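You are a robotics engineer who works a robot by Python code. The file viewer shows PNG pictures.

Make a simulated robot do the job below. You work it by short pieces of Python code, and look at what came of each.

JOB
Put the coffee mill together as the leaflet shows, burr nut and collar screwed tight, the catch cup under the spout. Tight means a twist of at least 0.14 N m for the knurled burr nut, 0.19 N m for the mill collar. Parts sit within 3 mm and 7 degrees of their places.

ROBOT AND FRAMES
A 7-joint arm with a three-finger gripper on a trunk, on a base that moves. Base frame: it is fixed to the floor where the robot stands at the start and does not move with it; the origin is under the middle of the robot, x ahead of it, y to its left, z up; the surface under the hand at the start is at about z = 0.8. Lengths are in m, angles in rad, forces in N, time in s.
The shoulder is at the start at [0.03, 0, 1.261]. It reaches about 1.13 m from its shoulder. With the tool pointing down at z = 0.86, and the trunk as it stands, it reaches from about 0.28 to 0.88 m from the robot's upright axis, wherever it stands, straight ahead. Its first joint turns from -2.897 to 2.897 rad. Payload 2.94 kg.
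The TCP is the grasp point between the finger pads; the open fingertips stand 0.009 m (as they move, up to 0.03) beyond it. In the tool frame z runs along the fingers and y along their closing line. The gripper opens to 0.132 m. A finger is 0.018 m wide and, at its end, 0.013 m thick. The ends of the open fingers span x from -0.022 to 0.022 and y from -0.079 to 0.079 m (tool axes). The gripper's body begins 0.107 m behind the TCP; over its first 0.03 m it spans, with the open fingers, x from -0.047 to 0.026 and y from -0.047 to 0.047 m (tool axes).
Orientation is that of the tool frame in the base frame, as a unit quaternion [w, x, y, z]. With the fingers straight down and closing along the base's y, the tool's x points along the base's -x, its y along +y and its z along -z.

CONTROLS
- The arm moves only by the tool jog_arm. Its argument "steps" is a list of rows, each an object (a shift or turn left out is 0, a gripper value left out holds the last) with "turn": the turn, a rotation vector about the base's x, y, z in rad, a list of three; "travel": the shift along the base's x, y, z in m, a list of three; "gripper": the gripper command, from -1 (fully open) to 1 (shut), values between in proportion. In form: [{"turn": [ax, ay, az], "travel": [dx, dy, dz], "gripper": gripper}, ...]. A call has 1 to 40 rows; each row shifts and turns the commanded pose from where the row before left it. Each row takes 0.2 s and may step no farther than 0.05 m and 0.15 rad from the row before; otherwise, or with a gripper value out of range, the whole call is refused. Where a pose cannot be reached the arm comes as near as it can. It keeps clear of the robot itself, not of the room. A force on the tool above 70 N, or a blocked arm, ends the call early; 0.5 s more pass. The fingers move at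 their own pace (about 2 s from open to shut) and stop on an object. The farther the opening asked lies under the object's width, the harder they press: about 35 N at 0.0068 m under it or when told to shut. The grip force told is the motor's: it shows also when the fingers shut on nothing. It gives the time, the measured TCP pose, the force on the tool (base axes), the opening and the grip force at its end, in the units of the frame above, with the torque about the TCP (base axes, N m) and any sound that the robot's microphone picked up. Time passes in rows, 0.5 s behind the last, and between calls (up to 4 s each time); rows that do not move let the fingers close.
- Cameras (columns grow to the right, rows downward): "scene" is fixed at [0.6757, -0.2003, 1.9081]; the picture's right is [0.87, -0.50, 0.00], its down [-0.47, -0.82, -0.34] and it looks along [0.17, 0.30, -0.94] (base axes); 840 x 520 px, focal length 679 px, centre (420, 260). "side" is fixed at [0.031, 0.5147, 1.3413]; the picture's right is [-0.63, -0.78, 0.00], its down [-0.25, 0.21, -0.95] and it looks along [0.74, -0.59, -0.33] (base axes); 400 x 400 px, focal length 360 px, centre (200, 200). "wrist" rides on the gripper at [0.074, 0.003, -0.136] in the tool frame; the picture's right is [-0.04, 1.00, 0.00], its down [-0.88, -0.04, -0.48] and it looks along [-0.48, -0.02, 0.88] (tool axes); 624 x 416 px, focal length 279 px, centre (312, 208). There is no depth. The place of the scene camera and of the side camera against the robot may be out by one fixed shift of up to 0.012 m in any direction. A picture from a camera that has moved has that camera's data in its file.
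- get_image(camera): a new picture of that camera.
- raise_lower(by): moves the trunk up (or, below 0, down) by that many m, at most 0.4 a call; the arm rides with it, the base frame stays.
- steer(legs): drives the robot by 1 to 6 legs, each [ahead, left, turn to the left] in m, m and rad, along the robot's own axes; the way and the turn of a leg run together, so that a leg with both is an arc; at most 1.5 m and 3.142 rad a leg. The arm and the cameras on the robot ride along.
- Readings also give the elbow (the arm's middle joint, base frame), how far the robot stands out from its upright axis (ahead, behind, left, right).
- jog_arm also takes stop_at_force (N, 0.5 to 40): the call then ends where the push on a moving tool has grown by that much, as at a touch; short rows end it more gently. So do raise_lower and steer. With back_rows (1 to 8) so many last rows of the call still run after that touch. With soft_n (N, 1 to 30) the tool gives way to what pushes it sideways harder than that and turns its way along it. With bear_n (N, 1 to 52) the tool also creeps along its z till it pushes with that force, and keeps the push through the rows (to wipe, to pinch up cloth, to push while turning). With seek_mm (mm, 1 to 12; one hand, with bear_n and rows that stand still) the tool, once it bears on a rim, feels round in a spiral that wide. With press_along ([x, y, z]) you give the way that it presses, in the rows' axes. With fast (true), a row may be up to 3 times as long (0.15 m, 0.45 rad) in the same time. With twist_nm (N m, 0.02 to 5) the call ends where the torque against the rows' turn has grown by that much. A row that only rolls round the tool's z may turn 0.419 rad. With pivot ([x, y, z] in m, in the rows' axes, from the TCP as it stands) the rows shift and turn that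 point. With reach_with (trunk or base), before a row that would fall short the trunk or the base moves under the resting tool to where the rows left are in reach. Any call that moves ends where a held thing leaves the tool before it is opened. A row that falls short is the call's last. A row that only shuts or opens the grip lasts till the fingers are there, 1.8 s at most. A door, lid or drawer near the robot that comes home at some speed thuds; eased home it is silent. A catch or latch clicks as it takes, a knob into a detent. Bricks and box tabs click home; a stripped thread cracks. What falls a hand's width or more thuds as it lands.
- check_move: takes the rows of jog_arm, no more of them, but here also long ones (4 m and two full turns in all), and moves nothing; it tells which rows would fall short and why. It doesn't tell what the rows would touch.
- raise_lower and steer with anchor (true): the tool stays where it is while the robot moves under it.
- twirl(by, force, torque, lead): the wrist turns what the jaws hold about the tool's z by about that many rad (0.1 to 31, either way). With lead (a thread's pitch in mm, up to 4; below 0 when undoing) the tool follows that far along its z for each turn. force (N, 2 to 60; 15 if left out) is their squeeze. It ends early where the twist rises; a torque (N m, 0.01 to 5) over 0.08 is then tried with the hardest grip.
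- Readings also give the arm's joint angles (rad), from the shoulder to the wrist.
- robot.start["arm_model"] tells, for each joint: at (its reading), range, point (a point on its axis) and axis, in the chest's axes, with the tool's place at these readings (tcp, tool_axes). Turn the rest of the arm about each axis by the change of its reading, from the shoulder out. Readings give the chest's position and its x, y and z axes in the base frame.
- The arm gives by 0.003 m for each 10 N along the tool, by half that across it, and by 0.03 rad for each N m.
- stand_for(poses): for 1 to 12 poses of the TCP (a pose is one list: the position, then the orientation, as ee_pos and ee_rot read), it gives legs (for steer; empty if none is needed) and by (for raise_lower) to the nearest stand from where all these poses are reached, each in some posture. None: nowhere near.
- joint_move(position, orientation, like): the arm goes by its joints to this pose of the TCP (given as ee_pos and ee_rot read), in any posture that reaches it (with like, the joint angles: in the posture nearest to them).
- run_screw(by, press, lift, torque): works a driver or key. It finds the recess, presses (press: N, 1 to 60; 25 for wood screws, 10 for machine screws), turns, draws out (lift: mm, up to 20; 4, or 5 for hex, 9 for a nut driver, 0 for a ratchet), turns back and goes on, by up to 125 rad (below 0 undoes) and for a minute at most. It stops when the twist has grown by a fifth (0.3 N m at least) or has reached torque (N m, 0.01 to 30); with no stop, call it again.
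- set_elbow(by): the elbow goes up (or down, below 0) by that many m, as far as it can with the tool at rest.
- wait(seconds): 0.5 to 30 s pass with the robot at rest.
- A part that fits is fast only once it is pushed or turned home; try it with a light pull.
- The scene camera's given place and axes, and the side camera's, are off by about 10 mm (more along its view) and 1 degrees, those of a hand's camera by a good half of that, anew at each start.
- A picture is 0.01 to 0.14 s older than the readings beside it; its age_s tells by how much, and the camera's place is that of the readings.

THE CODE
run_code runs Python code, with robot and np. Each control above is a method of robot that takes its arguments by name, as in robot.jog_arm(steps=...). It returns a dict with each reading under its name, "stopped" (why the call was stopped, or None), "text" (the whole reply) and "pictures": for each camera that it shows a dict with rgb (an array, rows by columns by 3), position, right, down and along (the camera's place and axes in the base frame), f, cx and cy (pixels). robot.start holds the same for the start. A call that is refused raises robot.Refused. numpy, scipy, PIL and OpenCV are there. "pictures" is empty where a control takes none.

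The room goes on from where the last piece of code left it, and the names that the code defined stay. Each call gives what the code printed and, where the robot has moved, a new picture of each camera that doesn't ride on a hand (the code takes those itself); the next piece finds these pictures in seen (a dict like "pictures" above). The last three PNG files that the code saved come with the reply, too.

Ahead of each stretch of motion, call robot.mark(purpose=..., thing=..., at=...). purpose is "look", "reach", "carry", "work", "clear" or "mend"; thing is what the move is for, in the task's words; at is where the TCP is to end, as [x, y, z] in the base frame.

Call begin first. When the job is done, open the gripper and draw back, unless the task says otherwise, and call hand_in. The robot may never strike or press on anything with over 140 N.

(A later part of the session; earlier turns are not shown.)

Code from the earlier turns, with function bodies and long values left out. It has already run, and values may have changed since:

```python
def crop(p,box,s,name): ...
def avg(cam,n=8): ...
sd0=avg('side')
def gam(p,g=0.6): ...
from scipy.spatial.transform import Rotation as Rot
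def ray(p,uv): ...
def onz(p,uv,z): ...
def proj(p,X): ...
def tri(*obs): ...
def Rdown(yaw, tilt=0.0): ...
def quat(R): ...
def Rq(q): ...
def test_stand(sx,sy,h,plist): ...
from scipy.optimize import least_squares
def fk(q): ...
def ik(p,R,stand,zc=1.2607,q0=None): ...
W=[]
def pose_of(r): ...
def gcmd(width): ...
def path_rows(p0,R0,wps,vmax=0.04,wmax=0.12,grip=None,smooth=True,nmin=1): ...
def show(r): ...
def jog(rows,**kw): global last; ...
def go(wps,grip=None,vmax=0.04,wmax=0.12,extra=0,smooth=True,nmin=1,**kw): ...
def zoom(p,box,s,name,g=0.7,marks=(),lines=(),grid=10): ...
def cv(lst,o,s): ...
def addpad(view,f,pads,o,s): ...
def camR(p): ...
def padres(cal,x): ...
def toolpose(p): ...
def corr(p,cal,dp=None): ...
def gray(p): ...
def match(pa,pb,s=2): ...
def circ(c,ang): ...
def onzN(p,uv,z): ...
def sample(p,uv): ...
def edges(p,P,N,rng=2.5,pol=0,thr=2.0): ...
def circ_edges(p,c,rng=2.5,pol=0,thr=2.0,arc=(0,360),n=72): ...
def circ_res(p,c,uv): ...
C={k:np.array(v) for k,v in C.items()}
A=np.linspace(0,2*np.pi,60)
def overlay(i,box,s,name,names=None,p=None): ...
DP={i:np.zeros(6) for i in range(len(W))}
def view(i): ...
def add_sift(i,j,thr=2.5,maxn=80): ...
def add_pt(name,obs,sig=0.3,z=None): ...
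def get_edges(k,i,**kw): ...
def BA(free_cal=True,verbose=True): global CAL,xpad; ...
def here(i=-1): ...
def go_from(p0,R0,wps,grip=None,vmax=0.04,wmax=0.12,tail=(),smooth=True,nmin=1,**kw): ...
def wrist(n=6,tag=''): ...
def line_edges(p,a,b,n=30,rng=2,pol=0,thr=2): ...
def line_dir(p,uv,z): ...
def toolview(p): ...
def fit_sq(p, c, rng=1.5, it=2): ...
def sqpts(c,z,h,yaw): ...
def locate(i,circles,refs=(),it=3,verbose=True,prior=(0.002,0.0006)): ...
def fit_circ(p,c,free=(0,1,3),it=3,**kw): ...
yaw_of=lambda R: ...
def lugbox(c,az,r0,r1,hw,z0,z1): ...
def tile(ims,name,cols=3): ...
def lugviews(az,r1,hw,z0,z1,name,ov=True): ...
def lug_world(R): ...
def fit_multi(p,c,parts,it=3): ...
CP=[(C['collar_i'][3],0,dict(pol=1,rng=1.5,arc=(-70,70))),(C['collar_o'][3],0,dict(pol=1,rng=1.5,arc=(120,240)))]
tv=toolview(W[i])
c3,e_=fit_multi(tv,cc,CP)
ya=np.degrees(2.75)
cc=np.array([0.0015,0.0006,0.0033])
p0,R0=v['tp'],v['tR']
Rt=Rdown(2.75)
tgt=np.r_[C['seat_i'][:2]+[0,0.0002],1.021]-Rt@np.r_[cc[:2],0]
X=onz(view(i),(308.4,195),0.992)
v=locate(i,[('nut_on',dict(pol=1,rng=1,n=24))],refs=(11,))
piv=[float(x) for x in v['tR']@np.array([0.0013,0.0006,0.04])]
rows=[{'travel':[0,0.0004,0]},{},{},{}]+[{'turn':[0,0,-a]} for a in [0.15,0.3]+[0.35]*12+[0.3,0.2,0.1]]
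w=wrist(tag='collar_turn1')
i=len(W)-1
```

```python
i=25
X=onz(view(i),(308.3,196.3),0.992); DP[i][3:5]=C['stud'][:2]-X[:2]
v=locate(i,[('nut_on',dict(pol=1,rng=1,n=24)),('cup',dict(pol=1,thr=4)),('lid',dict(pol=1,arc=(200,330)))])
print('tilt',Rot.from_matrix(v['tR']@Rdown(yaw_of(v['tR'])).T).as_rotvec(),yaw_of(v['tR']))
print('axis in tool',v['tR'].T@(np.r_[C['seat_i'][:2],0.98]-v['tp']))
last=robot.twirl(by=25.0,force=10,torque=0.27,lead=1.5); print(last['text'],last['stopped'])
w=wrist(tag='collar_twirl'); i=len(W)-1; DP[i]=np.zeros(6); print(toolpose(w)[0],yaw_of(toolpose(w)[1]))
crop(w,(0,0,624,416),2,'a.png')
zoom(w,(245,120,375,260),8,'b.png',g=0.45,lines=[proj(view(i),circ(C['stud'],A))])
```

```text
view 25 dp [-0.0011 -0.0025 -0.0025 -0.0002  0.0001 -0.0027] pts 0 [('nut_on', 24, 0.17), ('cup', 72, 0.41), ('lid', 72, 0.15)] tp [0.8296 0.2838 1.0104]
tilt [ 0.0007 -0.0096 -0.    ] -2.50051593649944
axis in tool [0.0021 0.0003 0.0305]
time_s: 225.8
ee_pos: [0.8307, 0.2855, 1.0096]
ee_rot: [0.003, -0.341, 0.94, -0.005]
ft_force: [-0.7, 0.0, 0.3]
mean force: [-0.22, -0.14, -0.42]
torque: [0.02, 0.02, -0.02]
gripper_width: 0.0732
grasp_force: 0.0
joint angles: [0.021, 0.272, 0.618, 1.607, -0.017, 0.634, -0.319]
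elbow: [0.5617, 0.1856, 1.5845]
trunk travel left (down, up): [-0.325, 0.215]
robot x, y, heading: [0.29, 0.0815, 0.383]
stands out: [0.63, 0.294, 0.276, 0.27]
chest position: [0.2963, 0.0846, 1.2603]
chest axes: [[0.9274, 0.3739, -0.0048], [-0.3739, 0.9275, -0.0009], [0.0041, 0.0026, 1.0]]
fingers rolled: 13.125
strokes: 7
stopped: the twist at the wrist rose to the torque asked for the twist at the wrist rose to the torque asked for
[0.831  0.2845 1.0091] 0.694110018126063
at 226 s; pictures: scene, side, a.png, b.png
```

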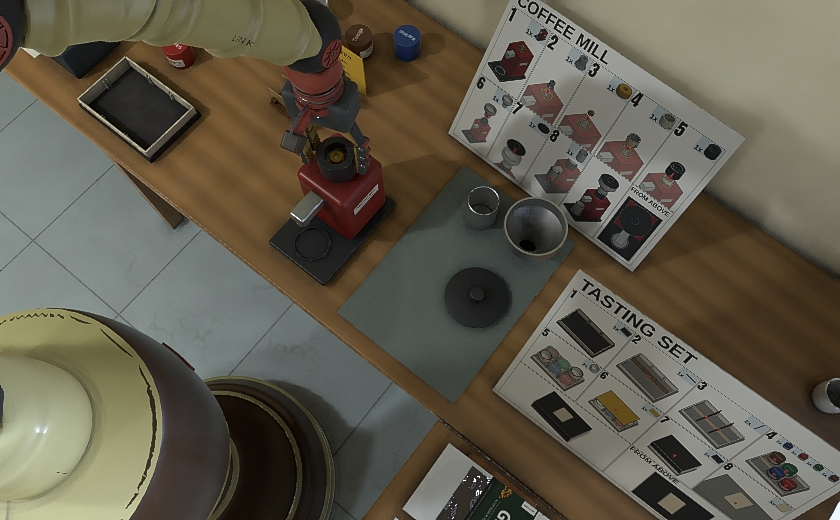

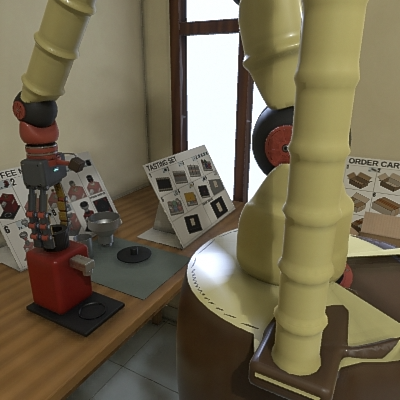

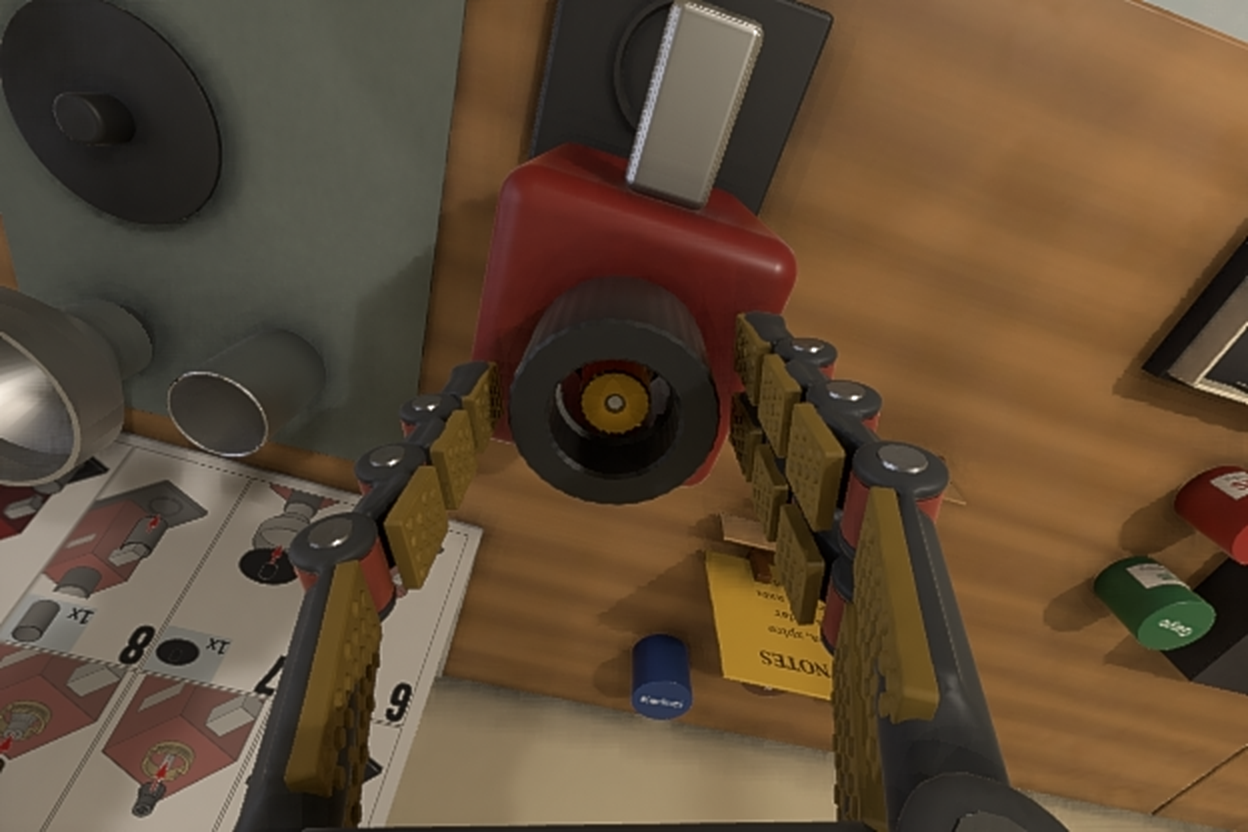

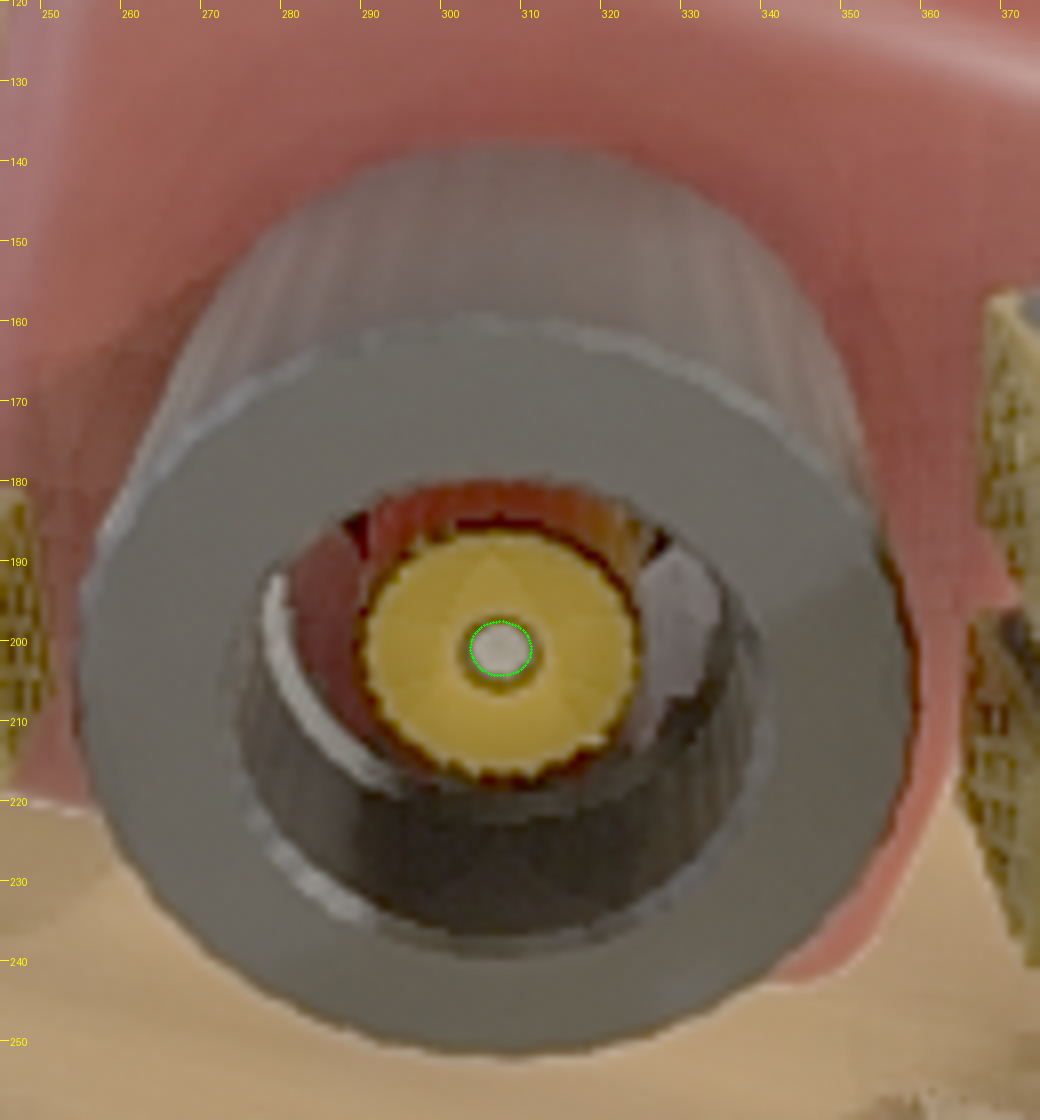

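```python
i=26
v=locate(i,[('nut_on',dict(pol=1,rng=1.5,n=24)),('cup',dict(pol=1,thr=4)),('lid',dict(pol=1,arc=(-130,50)))],refs=(5,4))
print('tilt',Rot.from_matrix(v['tR']@Rdown(yaw_of(v['tR'])).T).as_rotvec(),yaw_of(v['tR']))
ya=np.degrees(0.694)
def fit_z(p,c,parts,it=3):
    c=np.array(c,float)
    for n in range(it):
        E=[(r_,circ_edges(p,[*c,r_],**kw)) for r_,kw in parts]
        r=least_squares(lambda x:np.concatenate([circ_res(p,[c[0],c[1],x[0],r_],e) for r_,e in E]),[c[2]],x_scale=0.001,loss='soft_l1');c[2]=r.x[0]
    return c,np.sqrt(np.mean(r.fun**2))
print('collar top',fit_z(v,[*C['seat_i'][:2],1.004],[(0.0298,dict(pol=1,rng=2.5,arc=(ya-50,ya+50)))]))
print('spout dir',line_dir(v,line_edges(v,(380.5,20),(355.5,98)),0.95)[0], line_dir(v,line_edges(v,(414,14),(382,102)),0.812)[0])
hx,hy=C['hopper'][:2]
prof=[(0.0512,0.902),(0.0512,0.878),(0.022,0.845),(0.022,0.815),(0.017,0.815),(0.017,0.802)]
ims=[]
for j,box,s in ((5,(25,185,165,290),5),(16,(0,255,140,416),4),(2,(260,330,380,416),6),(15,(275,295,375,405),6)):
    ims.append(zoom(W[j],box,s,None,g=0.6,lines=[proj(view(j),circ([hx,hy,z,r_],A)) for r_,z in prof],grid=20))
tile(ims,'a.png',2)
crop(gam(sd0,.6),(80,205,130,255),18,'b.png')
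```

```text
view 26 dp [ 0.0023 -0.0018  0.0005  0.0007  0.0004 -0.001 ] pts 40 [('nut_on', 24, 0.13), ('cup', 72, 0.22), ('lid', 60, 0.16)] tp [0.8317 0.2849 1.0081]
tilt [-0.0102 -0.0093 -0.    ] 0.6945888750715637
collar top (array([0.8318, 0.2848, 1.0036]), np.float64(0.37450832625540925))
spout dir 0.3735148256805591 0.37425136122430874
at 226 s; pictures: a.png, b.png
```

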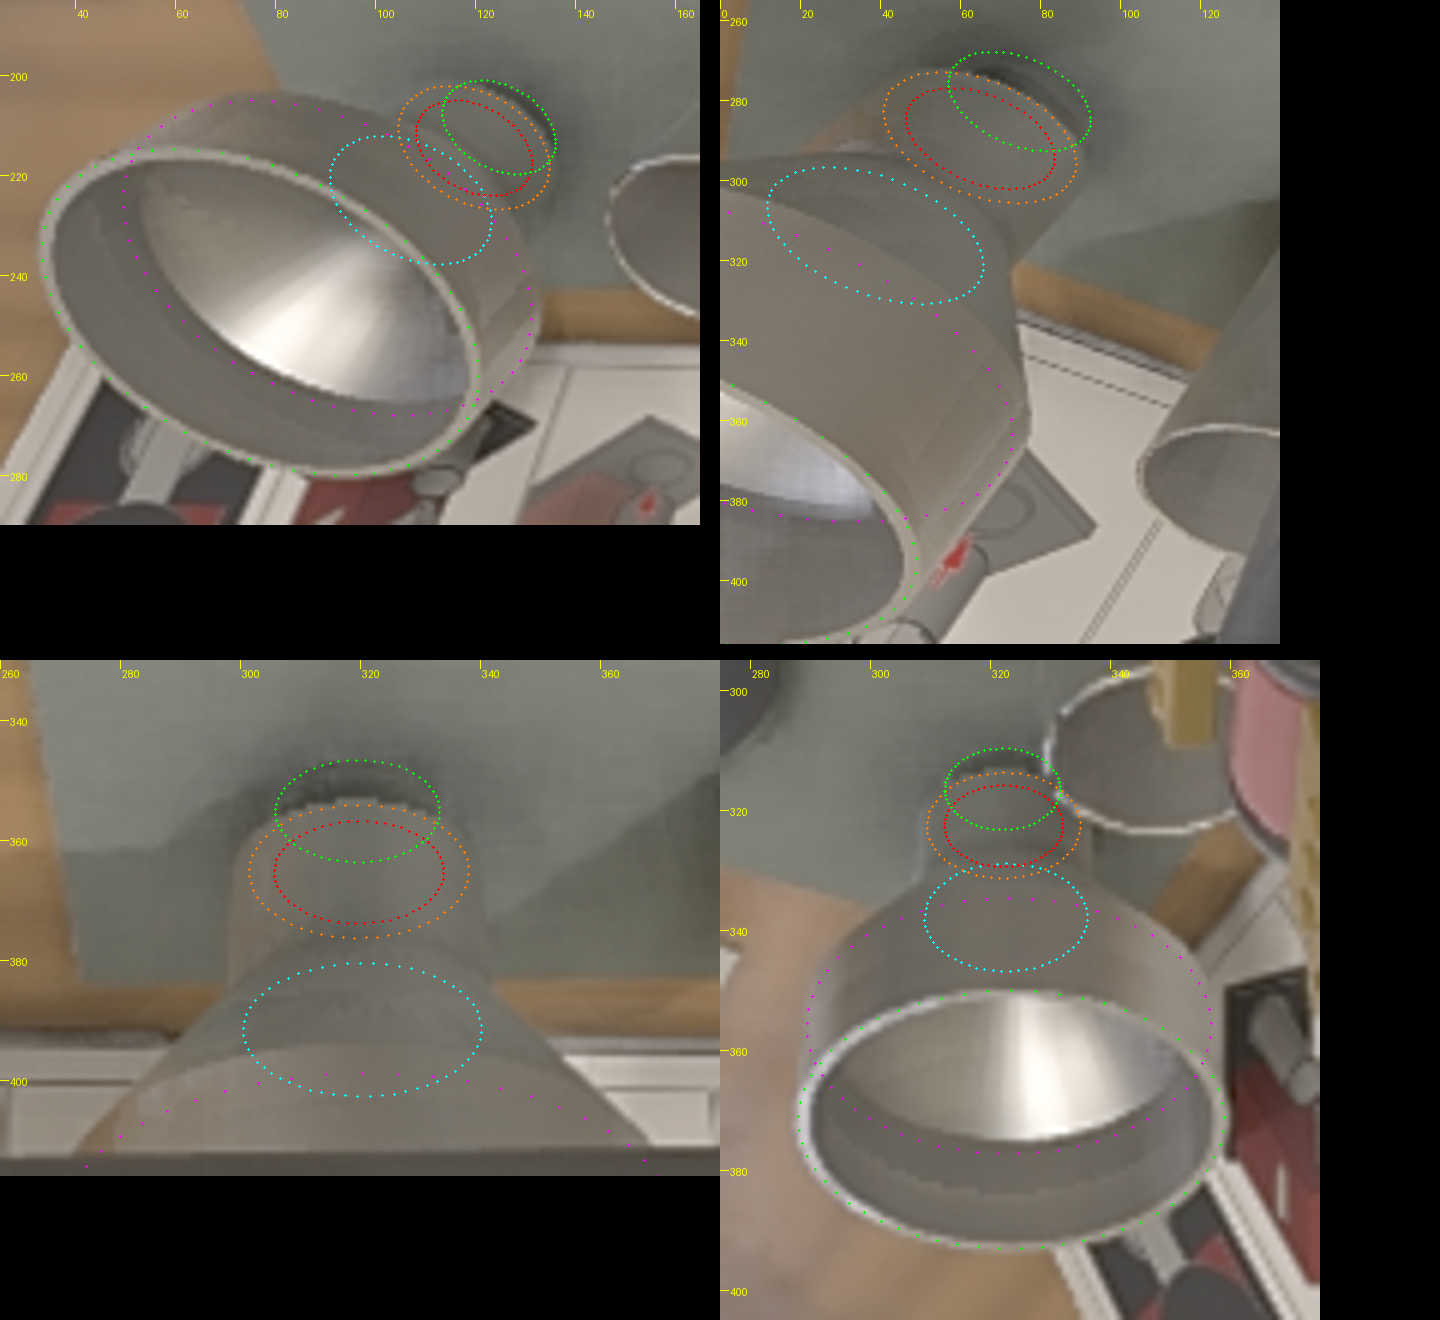

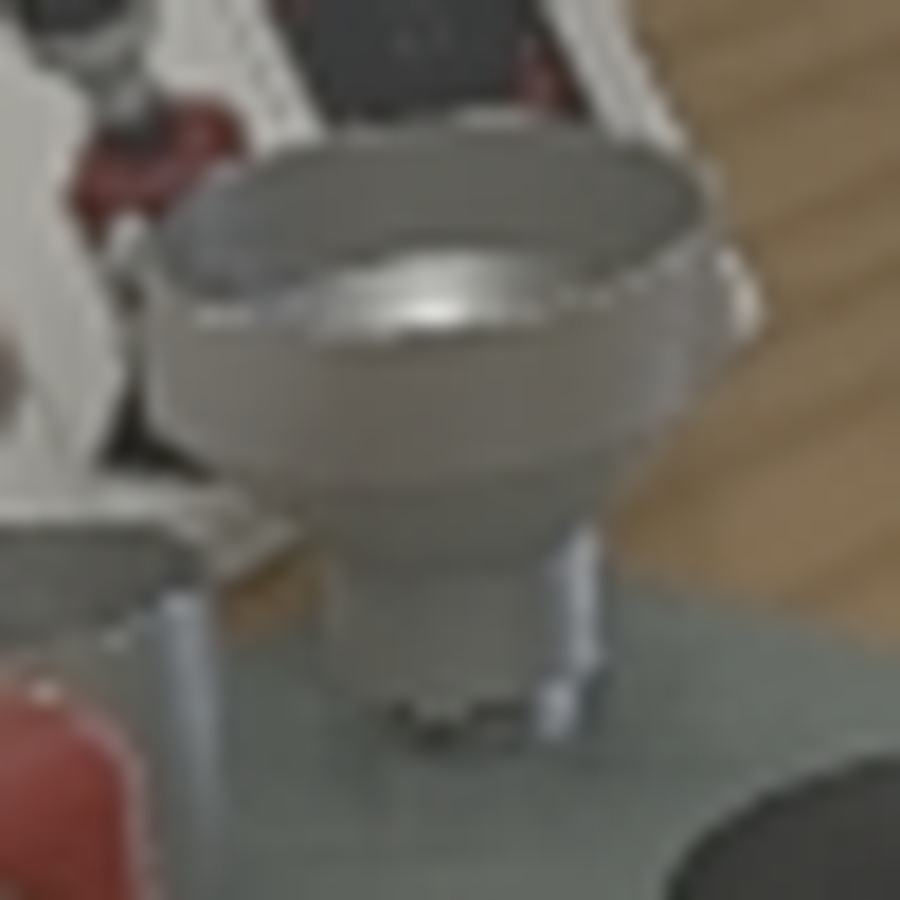

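```python
print('tasting corner',onz(view(0),(214.5,272),1.06))
robot.mark(purpose='reach',thing='hopper',at=[1.0685,0.0599,0.898])
p0,R0=view(26)['tp'],view(26)['tR']
hp=np.r_[C['hopper'][:2],0]
rows=path_rows(p0,R0,[([0.832,0.285,1.075],Rdown(0.66)),([1.05,0.085,1.04],Rdown(0.40)),(hp+[0,0,0.99],Rdown(0.38)),(hp+[0,0,0.945],Rdown(0.38))],vmax=0.035,grip=gcmd(0.124))
print(robot.check_move(steps=rows)['text'])
jog(rows)
w=wrist(tag='hopper_near'); crop(w,(0,0,624,416),2,'a.png'); i=len(W)-1
v=locate(i,[('hopper',dict(pol=1)),('cup',dict(pol=1,thr=4,arc=(120,300)))])
print('tilt',Rot.from_matrix(v['tR']@Rdown(yaw_of(v['tR'])).T).as_rotvec(),yaw_of(v['tR']))
overlay(i,(200,80,420,280),5,'b.png',p=v,names=['hopper','cup'])
```

```text
tasting corner [ 1.0265 -0.0667  1.06  ]
every row is in reach
t 230.1 stop: None pos [1.0685, 0.0584, 0.9446] rot [0.0, -0.19, 0.982, 0.002] F [-0.4, -0.1, 0.2] T [0.0, 0.02, -0.01] w 0.1239 gf 0.1
    joint angles: [0.431, 0.85, 0.394, 0.993, 0.005, 0.899, -0.433]
    joints allow a turn about the tool's z of: [3.316, -2.443]
view 27 dp [ 0.0053  0.0028  0.0004  0.0019 -0.0002 -0.0002] pts 0 [('hopper', 72, 0.18), ('cup', 72, 0.24)] tp [1.0678 0.0587 0.9437]
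tilt [ 0.0051  0.0066 -0.    ] 0.38007146499429195
at 230 s; pictures: scene, side, a.png, b.png
```

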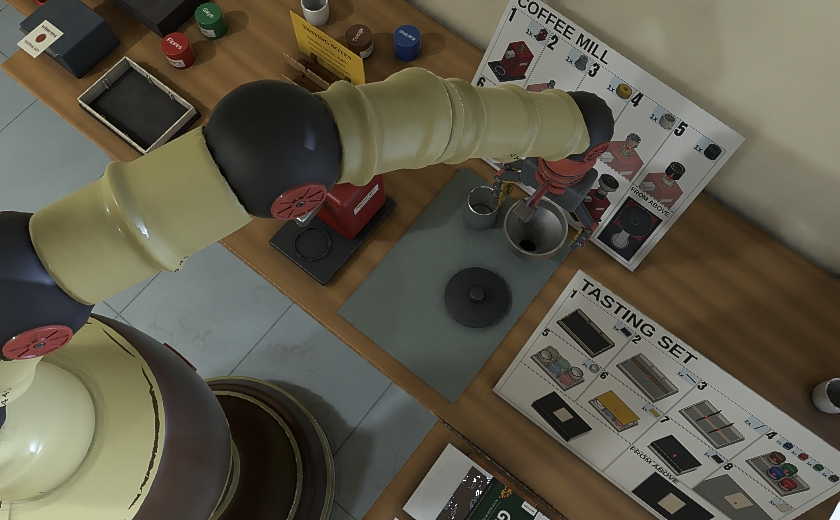

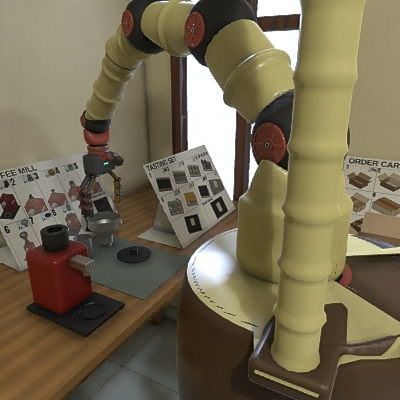

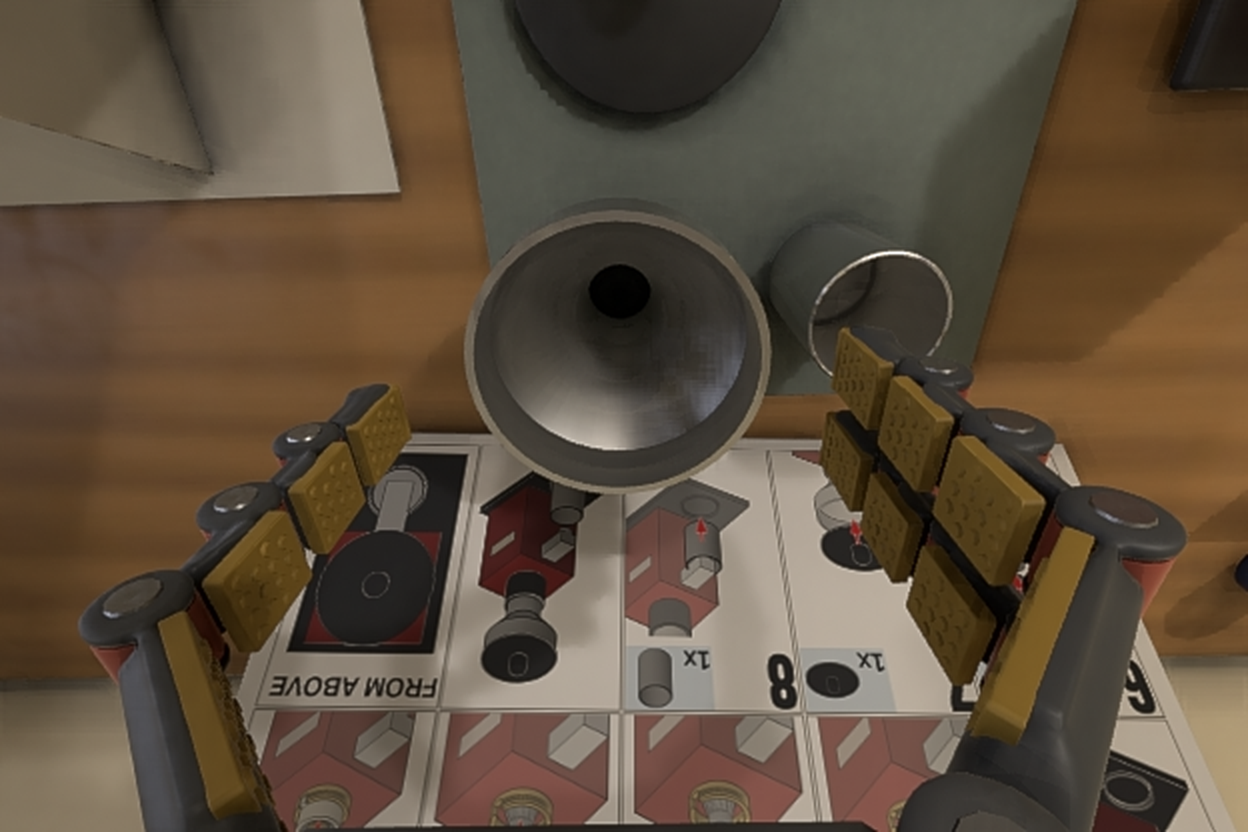

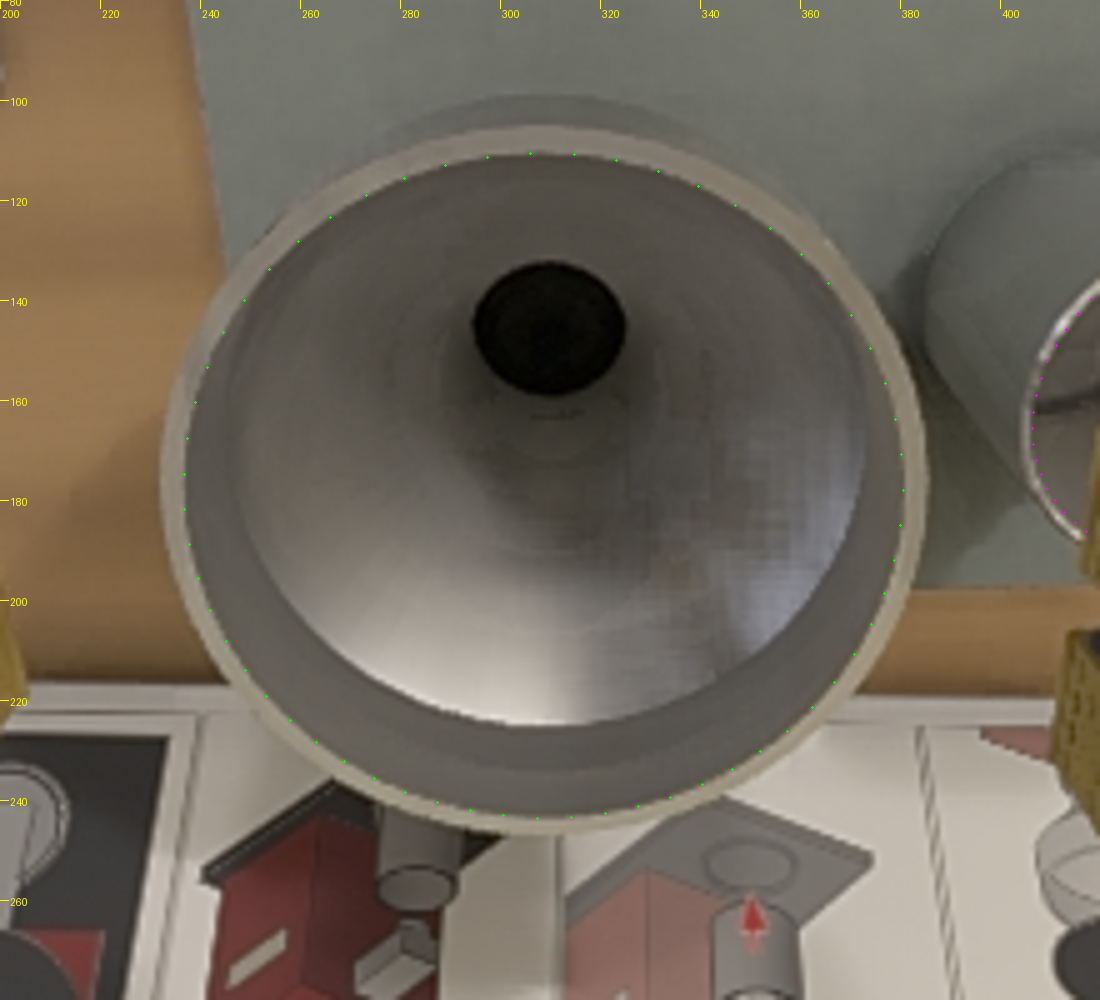

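```python
p0,R0=v['tp'],v['tR']
Rt=Rdown(0.38); tgt=np.r_[C['hopper'][:2],0.8985]-Rt@np.array([0.0006,0.0003,0])
R0=Rot.from_rotvec([-0.002,-0.003,0]).as_matrix()@R0
go_from(p0,R0,[(tgt,Rt)],vmax=0.016,tail=[{},{'gripper':gcmd(0.097)},{}])
w=wrist(tag='hopper_grip'); i=len(W)-1; DP[i]=np.zeros(6); tv=toolview(w)
zh=np.mean([toolpose(w)[0][2],last['ee_pos'][2]])-C['hopper'][2]
ch,e_=fit_multi(tv,[0.0006,0.0003,zh],[(C['hopper'][3],0,dict(pol=1,rng=2.5,arc=(-70,70))),(C['hopper'][3],0,dict(pol=1,rng=2.5,arc=(110,250)))]); print(zh,ch,e_)
crop(w,(0,0,624,416),2,'a.png')
zoom(w,(190,100,430,320),5,'b.png',lines=[proj(tv,circ([*ch,C['hopper'][3]],A))])
```

```text
t 233.1 stop: None pos [1.0698, 0.0601, 0.8993] rot [0.0, -0.189, 0.982, -0.002] F [-0.1, 0.7, 0.7] T [-0.04, -0.06, 0.0] w 0.1035 gf 27.0
    mean force: [0.05, -0.16, 0.18]
    joint angles: [0.426, 0.92, 0.403, 0.956, -0.002, 0.853, -0.424]
    joints allow a turn about the tool's z of: [3.316, -2.443]
-0.0033738975515692493 [ 0.0019  0.0005 -0.003 ] 0.12
at 233 s; pictures: scene, side, a.png, b.png
```

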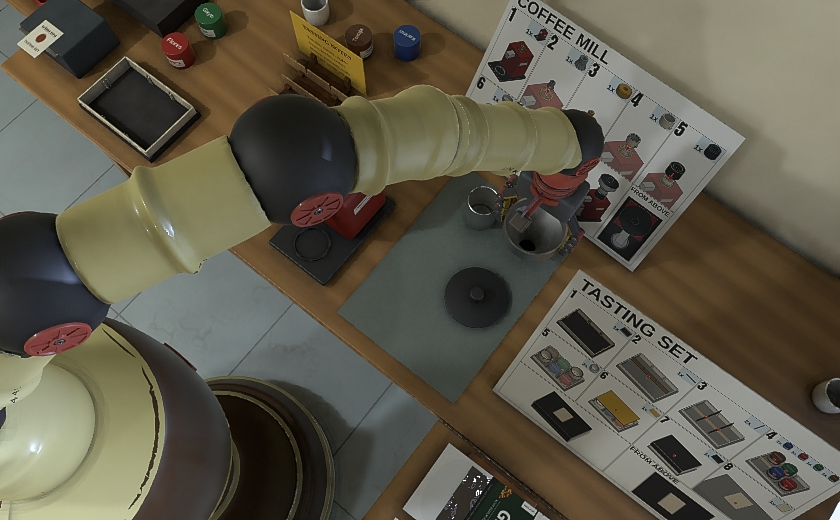

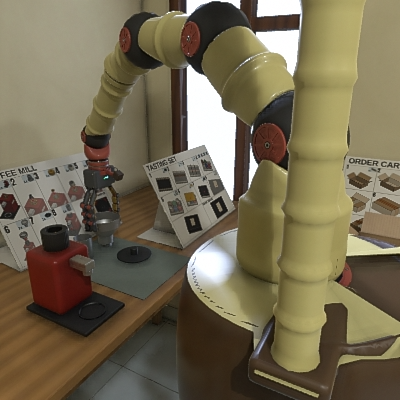

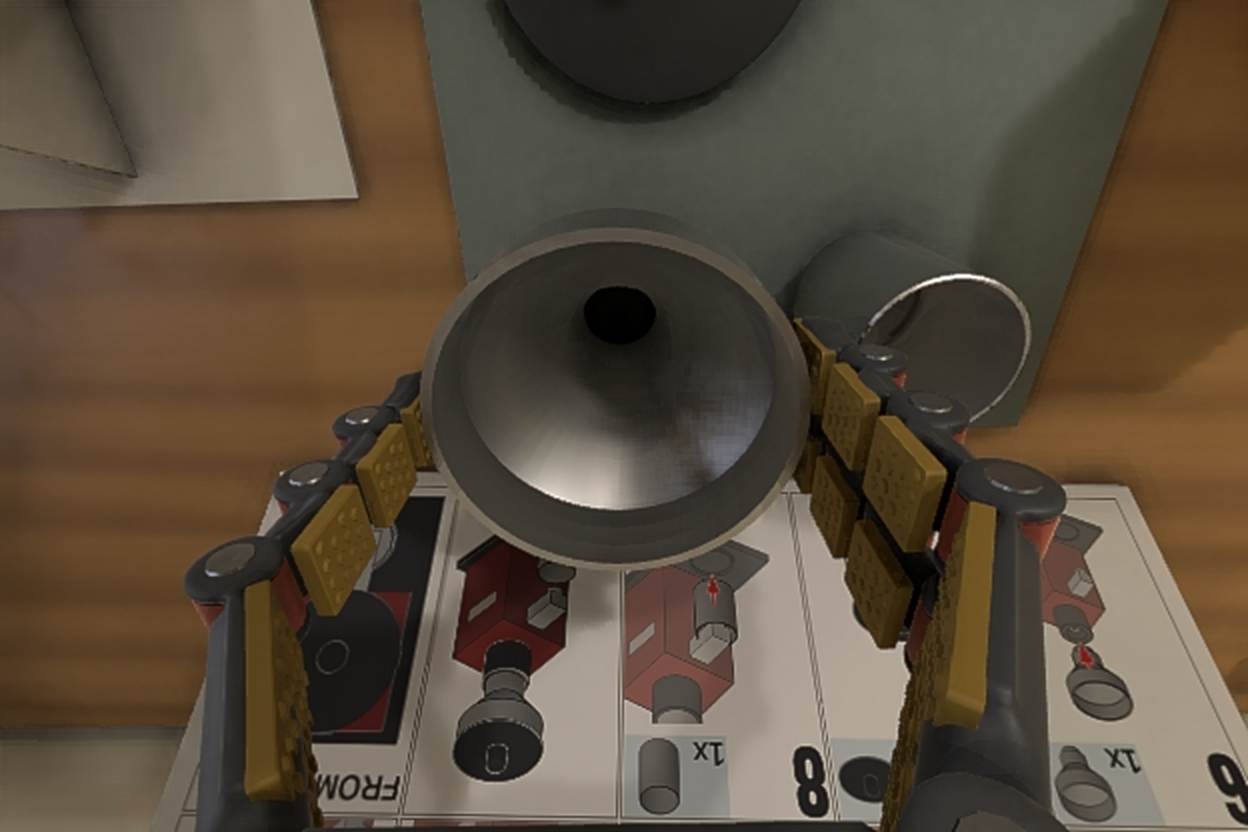

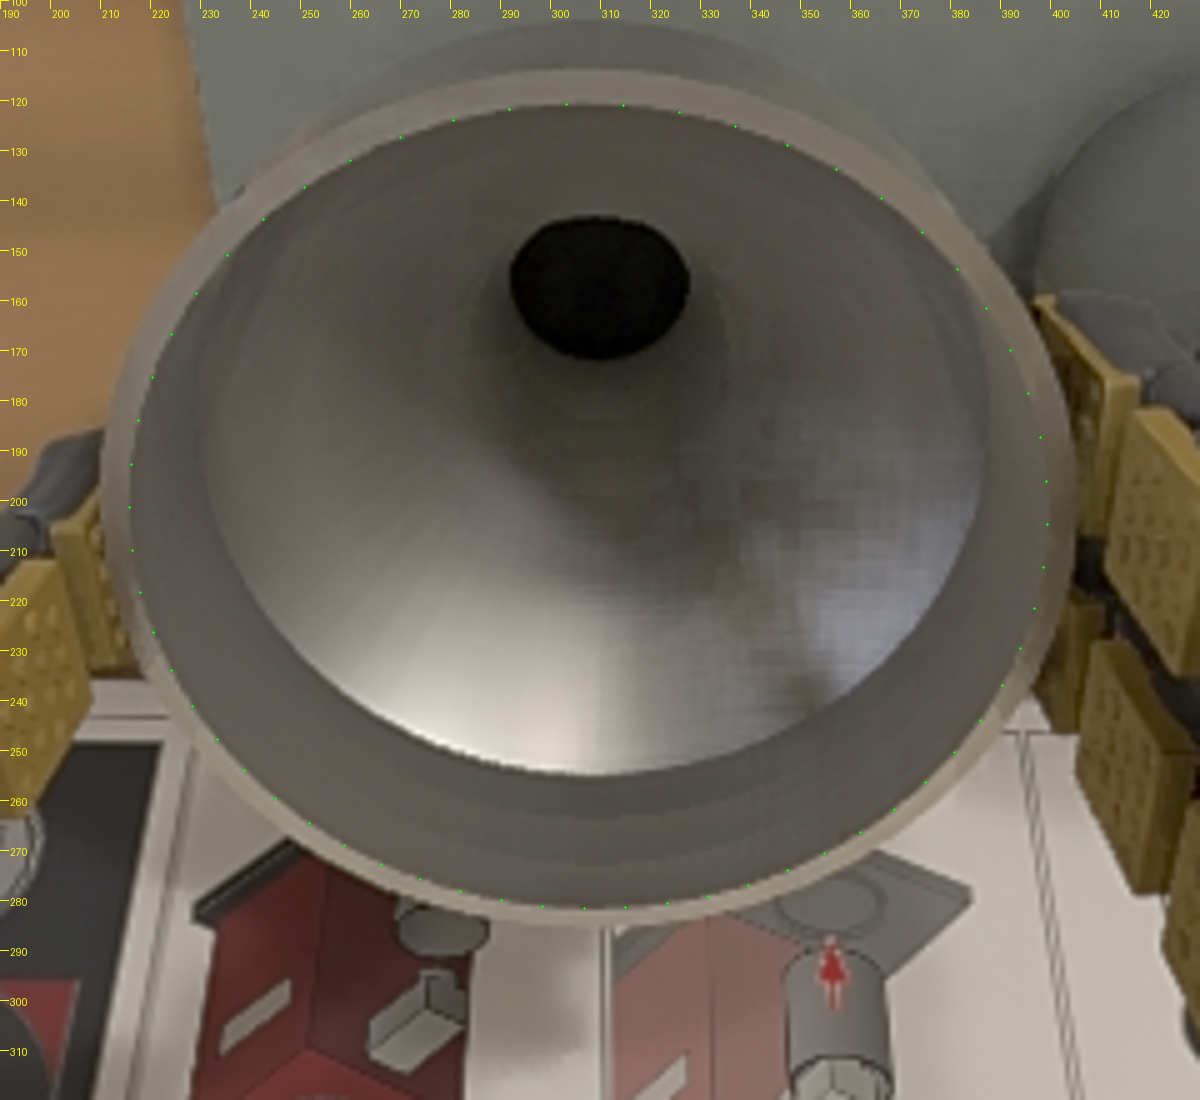

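```python
ya=np.degrees(0.38)
hb,e_,n_=fit_circ(view(27),[*C['hopper'][:2],0.8025,0.0145],free=(3,),pol=1,rng=2.5,arc=(ya-80,ya+80));print(hb,e_)
print(fit_circ(view(27),hb,free=(0,1),pol=1,rng=1.5,arc=(ya-80,ya+80)))
zb=ch[2]+C['hopper'][2]-0.8025
hbt,e_,n_=fit_circ(tv,[0.002,0.0005,zb,hb[3]],free=(0,1),pol=1,rng=2,arc=(100,260));print(hbt,e_)
robot.mark(purpose='carry',thing='hopper',at=[0.8318,0.2848,1.087])
p0=(toolpose(w)[0]+np.array(last['ee_pos']))/2;R0=toolpose(w)[1]; print(p0)
Rt=Rdown(0.38); tgt=np.r_[C['seat_i'][:2],1.111]-Rt@np.r_[hbt[:2],0]
go_from(p0,R0,[([p0[0],p0[1],1.0],Rt),([1.02,0.125,1.12],Rt),([0.90,0.235,1.16],Rt),([tgt[0],tgt[1],1.152],Rt),(tgt,Rt)],vmax=0.03)
w=wrist(tag='hopper_hover'); crop(w,(0,0,624,416),2,'a.png'); i=len(W)-1; DP[i]=np.zeros(6)
print(tgt,toolpose(w)[0])
zoom(w,(260,110,360,200),10,'b.png',g=0.45,lines=[proj(view(i),circ(C['nut_on'],A)),proj(toolview(w),circ(hbt,A))])
```

```text
[1.0686 0.0597 0.8025 0.0154] 0.32
(array([1.0685, 0.0602, 0.8025, 0.0154]), 0.11, 72)
[0.0017 0.0006 0.0966 0.0154] 0.14
[1.0702 0.0607 0.8988]
t 238.2 stop: None pos [0.8321, 0.2847, 1.1132] rot [0.0, -0.189, 0.982, 0.0] F [0.5, 0.6, -1.5] T [0.01, -0.01, 0.03] w 0.1035 gf 27.2
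    joint angles: [0.028, 0.152, 0.534, 1.618, -0.002, 0.831, -0.024]
    joints allow a turn about the tool's z of: [2.967, -2.967]
[0.8335 0.2848 1.111 ] [0.8336 0.2851 1.1114]
at 238 s; pictures: scene, side, a.png, b.png
```

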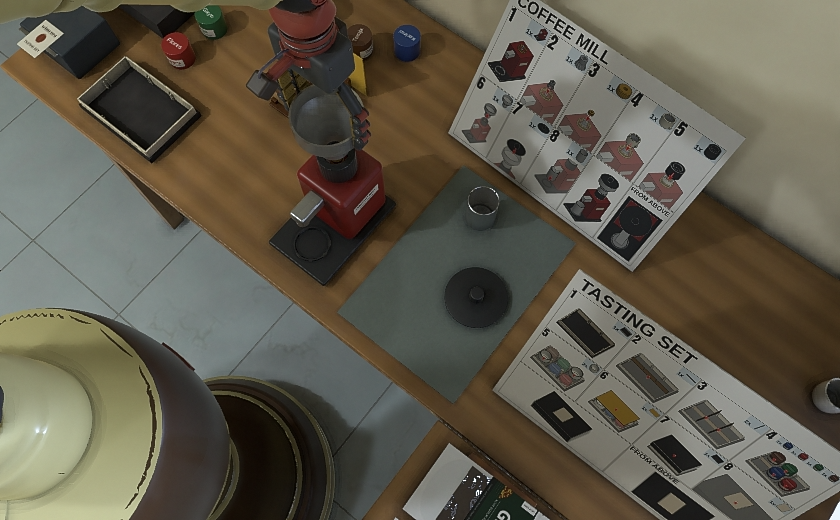

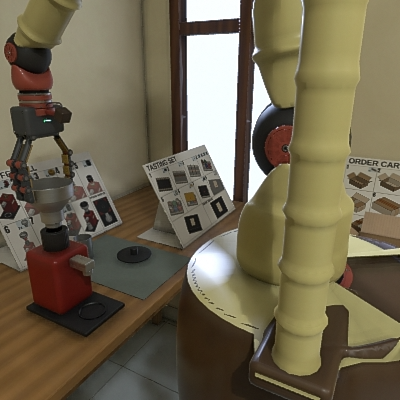

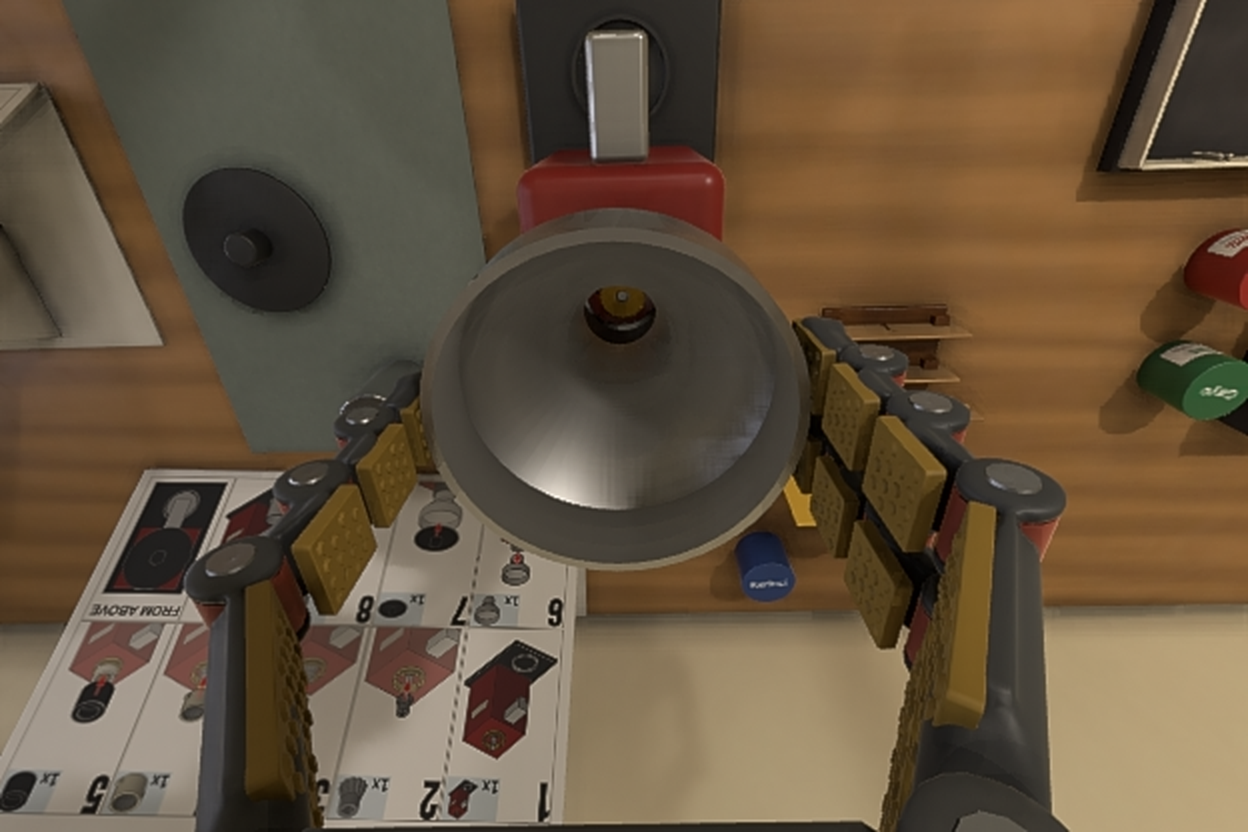

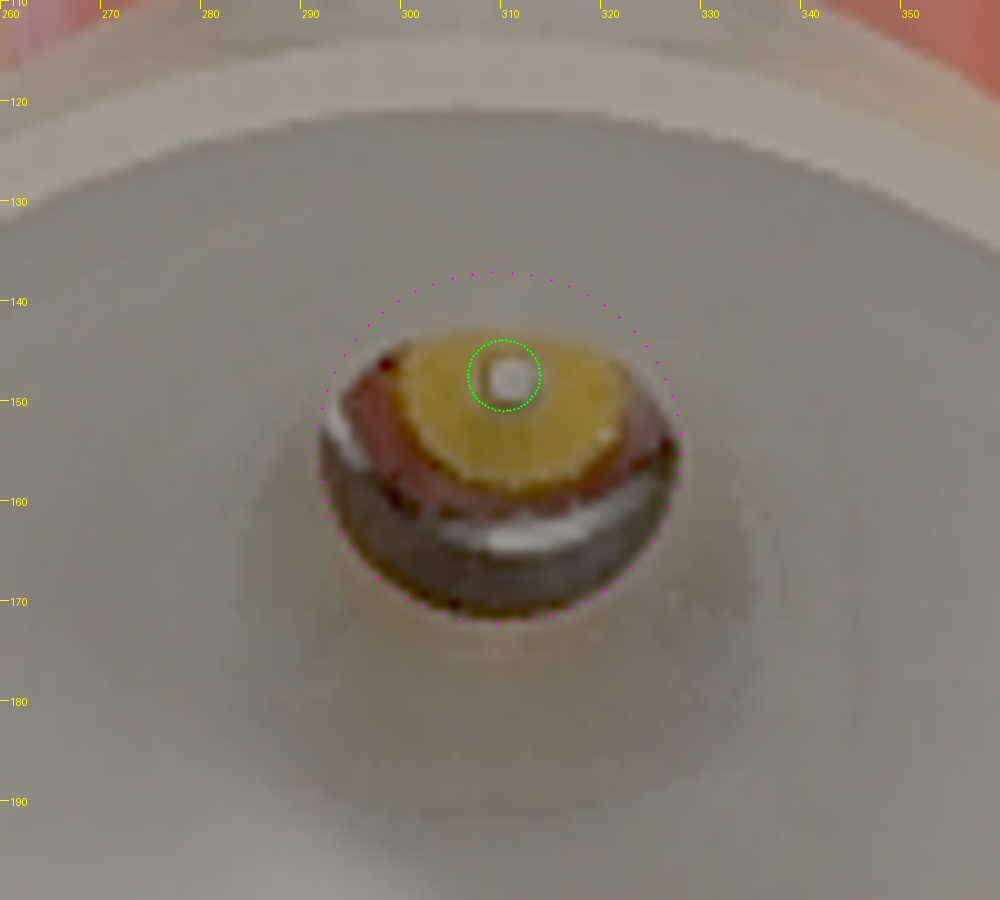

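```python
i=29
C['stud'][3]=0.0021
X=onz(view(i),(311.2,147.8),0.992); DP[i][3:5]=C['stud'][:2]-X[:2]
v=locate(i,[('stud',dict(pol=-1,rng=1,n=24)),('lid',dict(pol=1,arc=(-130,50)))],refs=(5,4))
tv=toolview(W[i]);hbt2,e_,n_=fit_circ(tv,hbt,free=(0,1),pol=1,rng=1.2,arc=(100,260));print(hbt2,e_)
print('tilt',Rot.from_matrix(v['tR']@Rdown(yaw_of(v['tR'])).T).as_rotvec(),yaw_of(v['tR']))
sp=v['tp']+v['tR']@hbt[:3];print('spigot',sp,C['seat_i'])
d=C['seat_i'][:2]-sp[:2]
assert np.linalg.norm(d)<0.003
rows=[{'travel':[float(d[0]/2),float(d[1]/2),-0.003]}]*2+[{'travel':[0,0,-0.003]} for k in range(9)]
jog(rows,stop_at_force=5)
w=wrist(tag='hopper_in'); i=len(W)-1; DP[i]=np.zeros(6)
print(toolpose(w)[0])
zoom(w,(260,110,360,200),10,'b.png',g=0.45,lines=[proj(view(i),circ(C['nut_on'],A)),proj(toolview(w),circ(hbt,A))])
```

```text
view 29 dp [ 0.0004  0.0001  0.0023 -0.0006 -0.001   0.0007] pts 111 [('stud', 24, 0.21), ('lid', 70, 0.19)] tp [0.833  0.284  1.1121]
[0.002  0.0007 0.0966 0.0154] 0.12
tilt [-0.0024 -0.0033 -0.    ] 0.38098584455783835
spigot [0.8315 0.2838 1.0155] [0.8318 0.2848 0.9707 0.0212]
t 240.7 stop: stopped in row 10: the force on the tool changed by as much as was asked; the commanded pose now lies on the row's line, as far along as the tool got pos [0.8337, 0.2856, 1.0885] rot [0.0, -0.189, 0.982, 0.0] F [-0.5, -0.1, -1.7] T [0.02, -0.01, -0.01] w 0.1035 gf 27.0
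    joint angles: [0.026, 0.178, 0.553, 1.614, -0.003, 0.787, -0.023]
    joints allow a turn about the tool's z of: [2.967, -2.967]
    stopped in row 10: the force on the tool changed by as much as was asked; the commanded pose now lies on the row's line, as far along as the tool got
[0.8345 0.2857 1.0887]
at 241 s; pictures: scene, side, b.png
```

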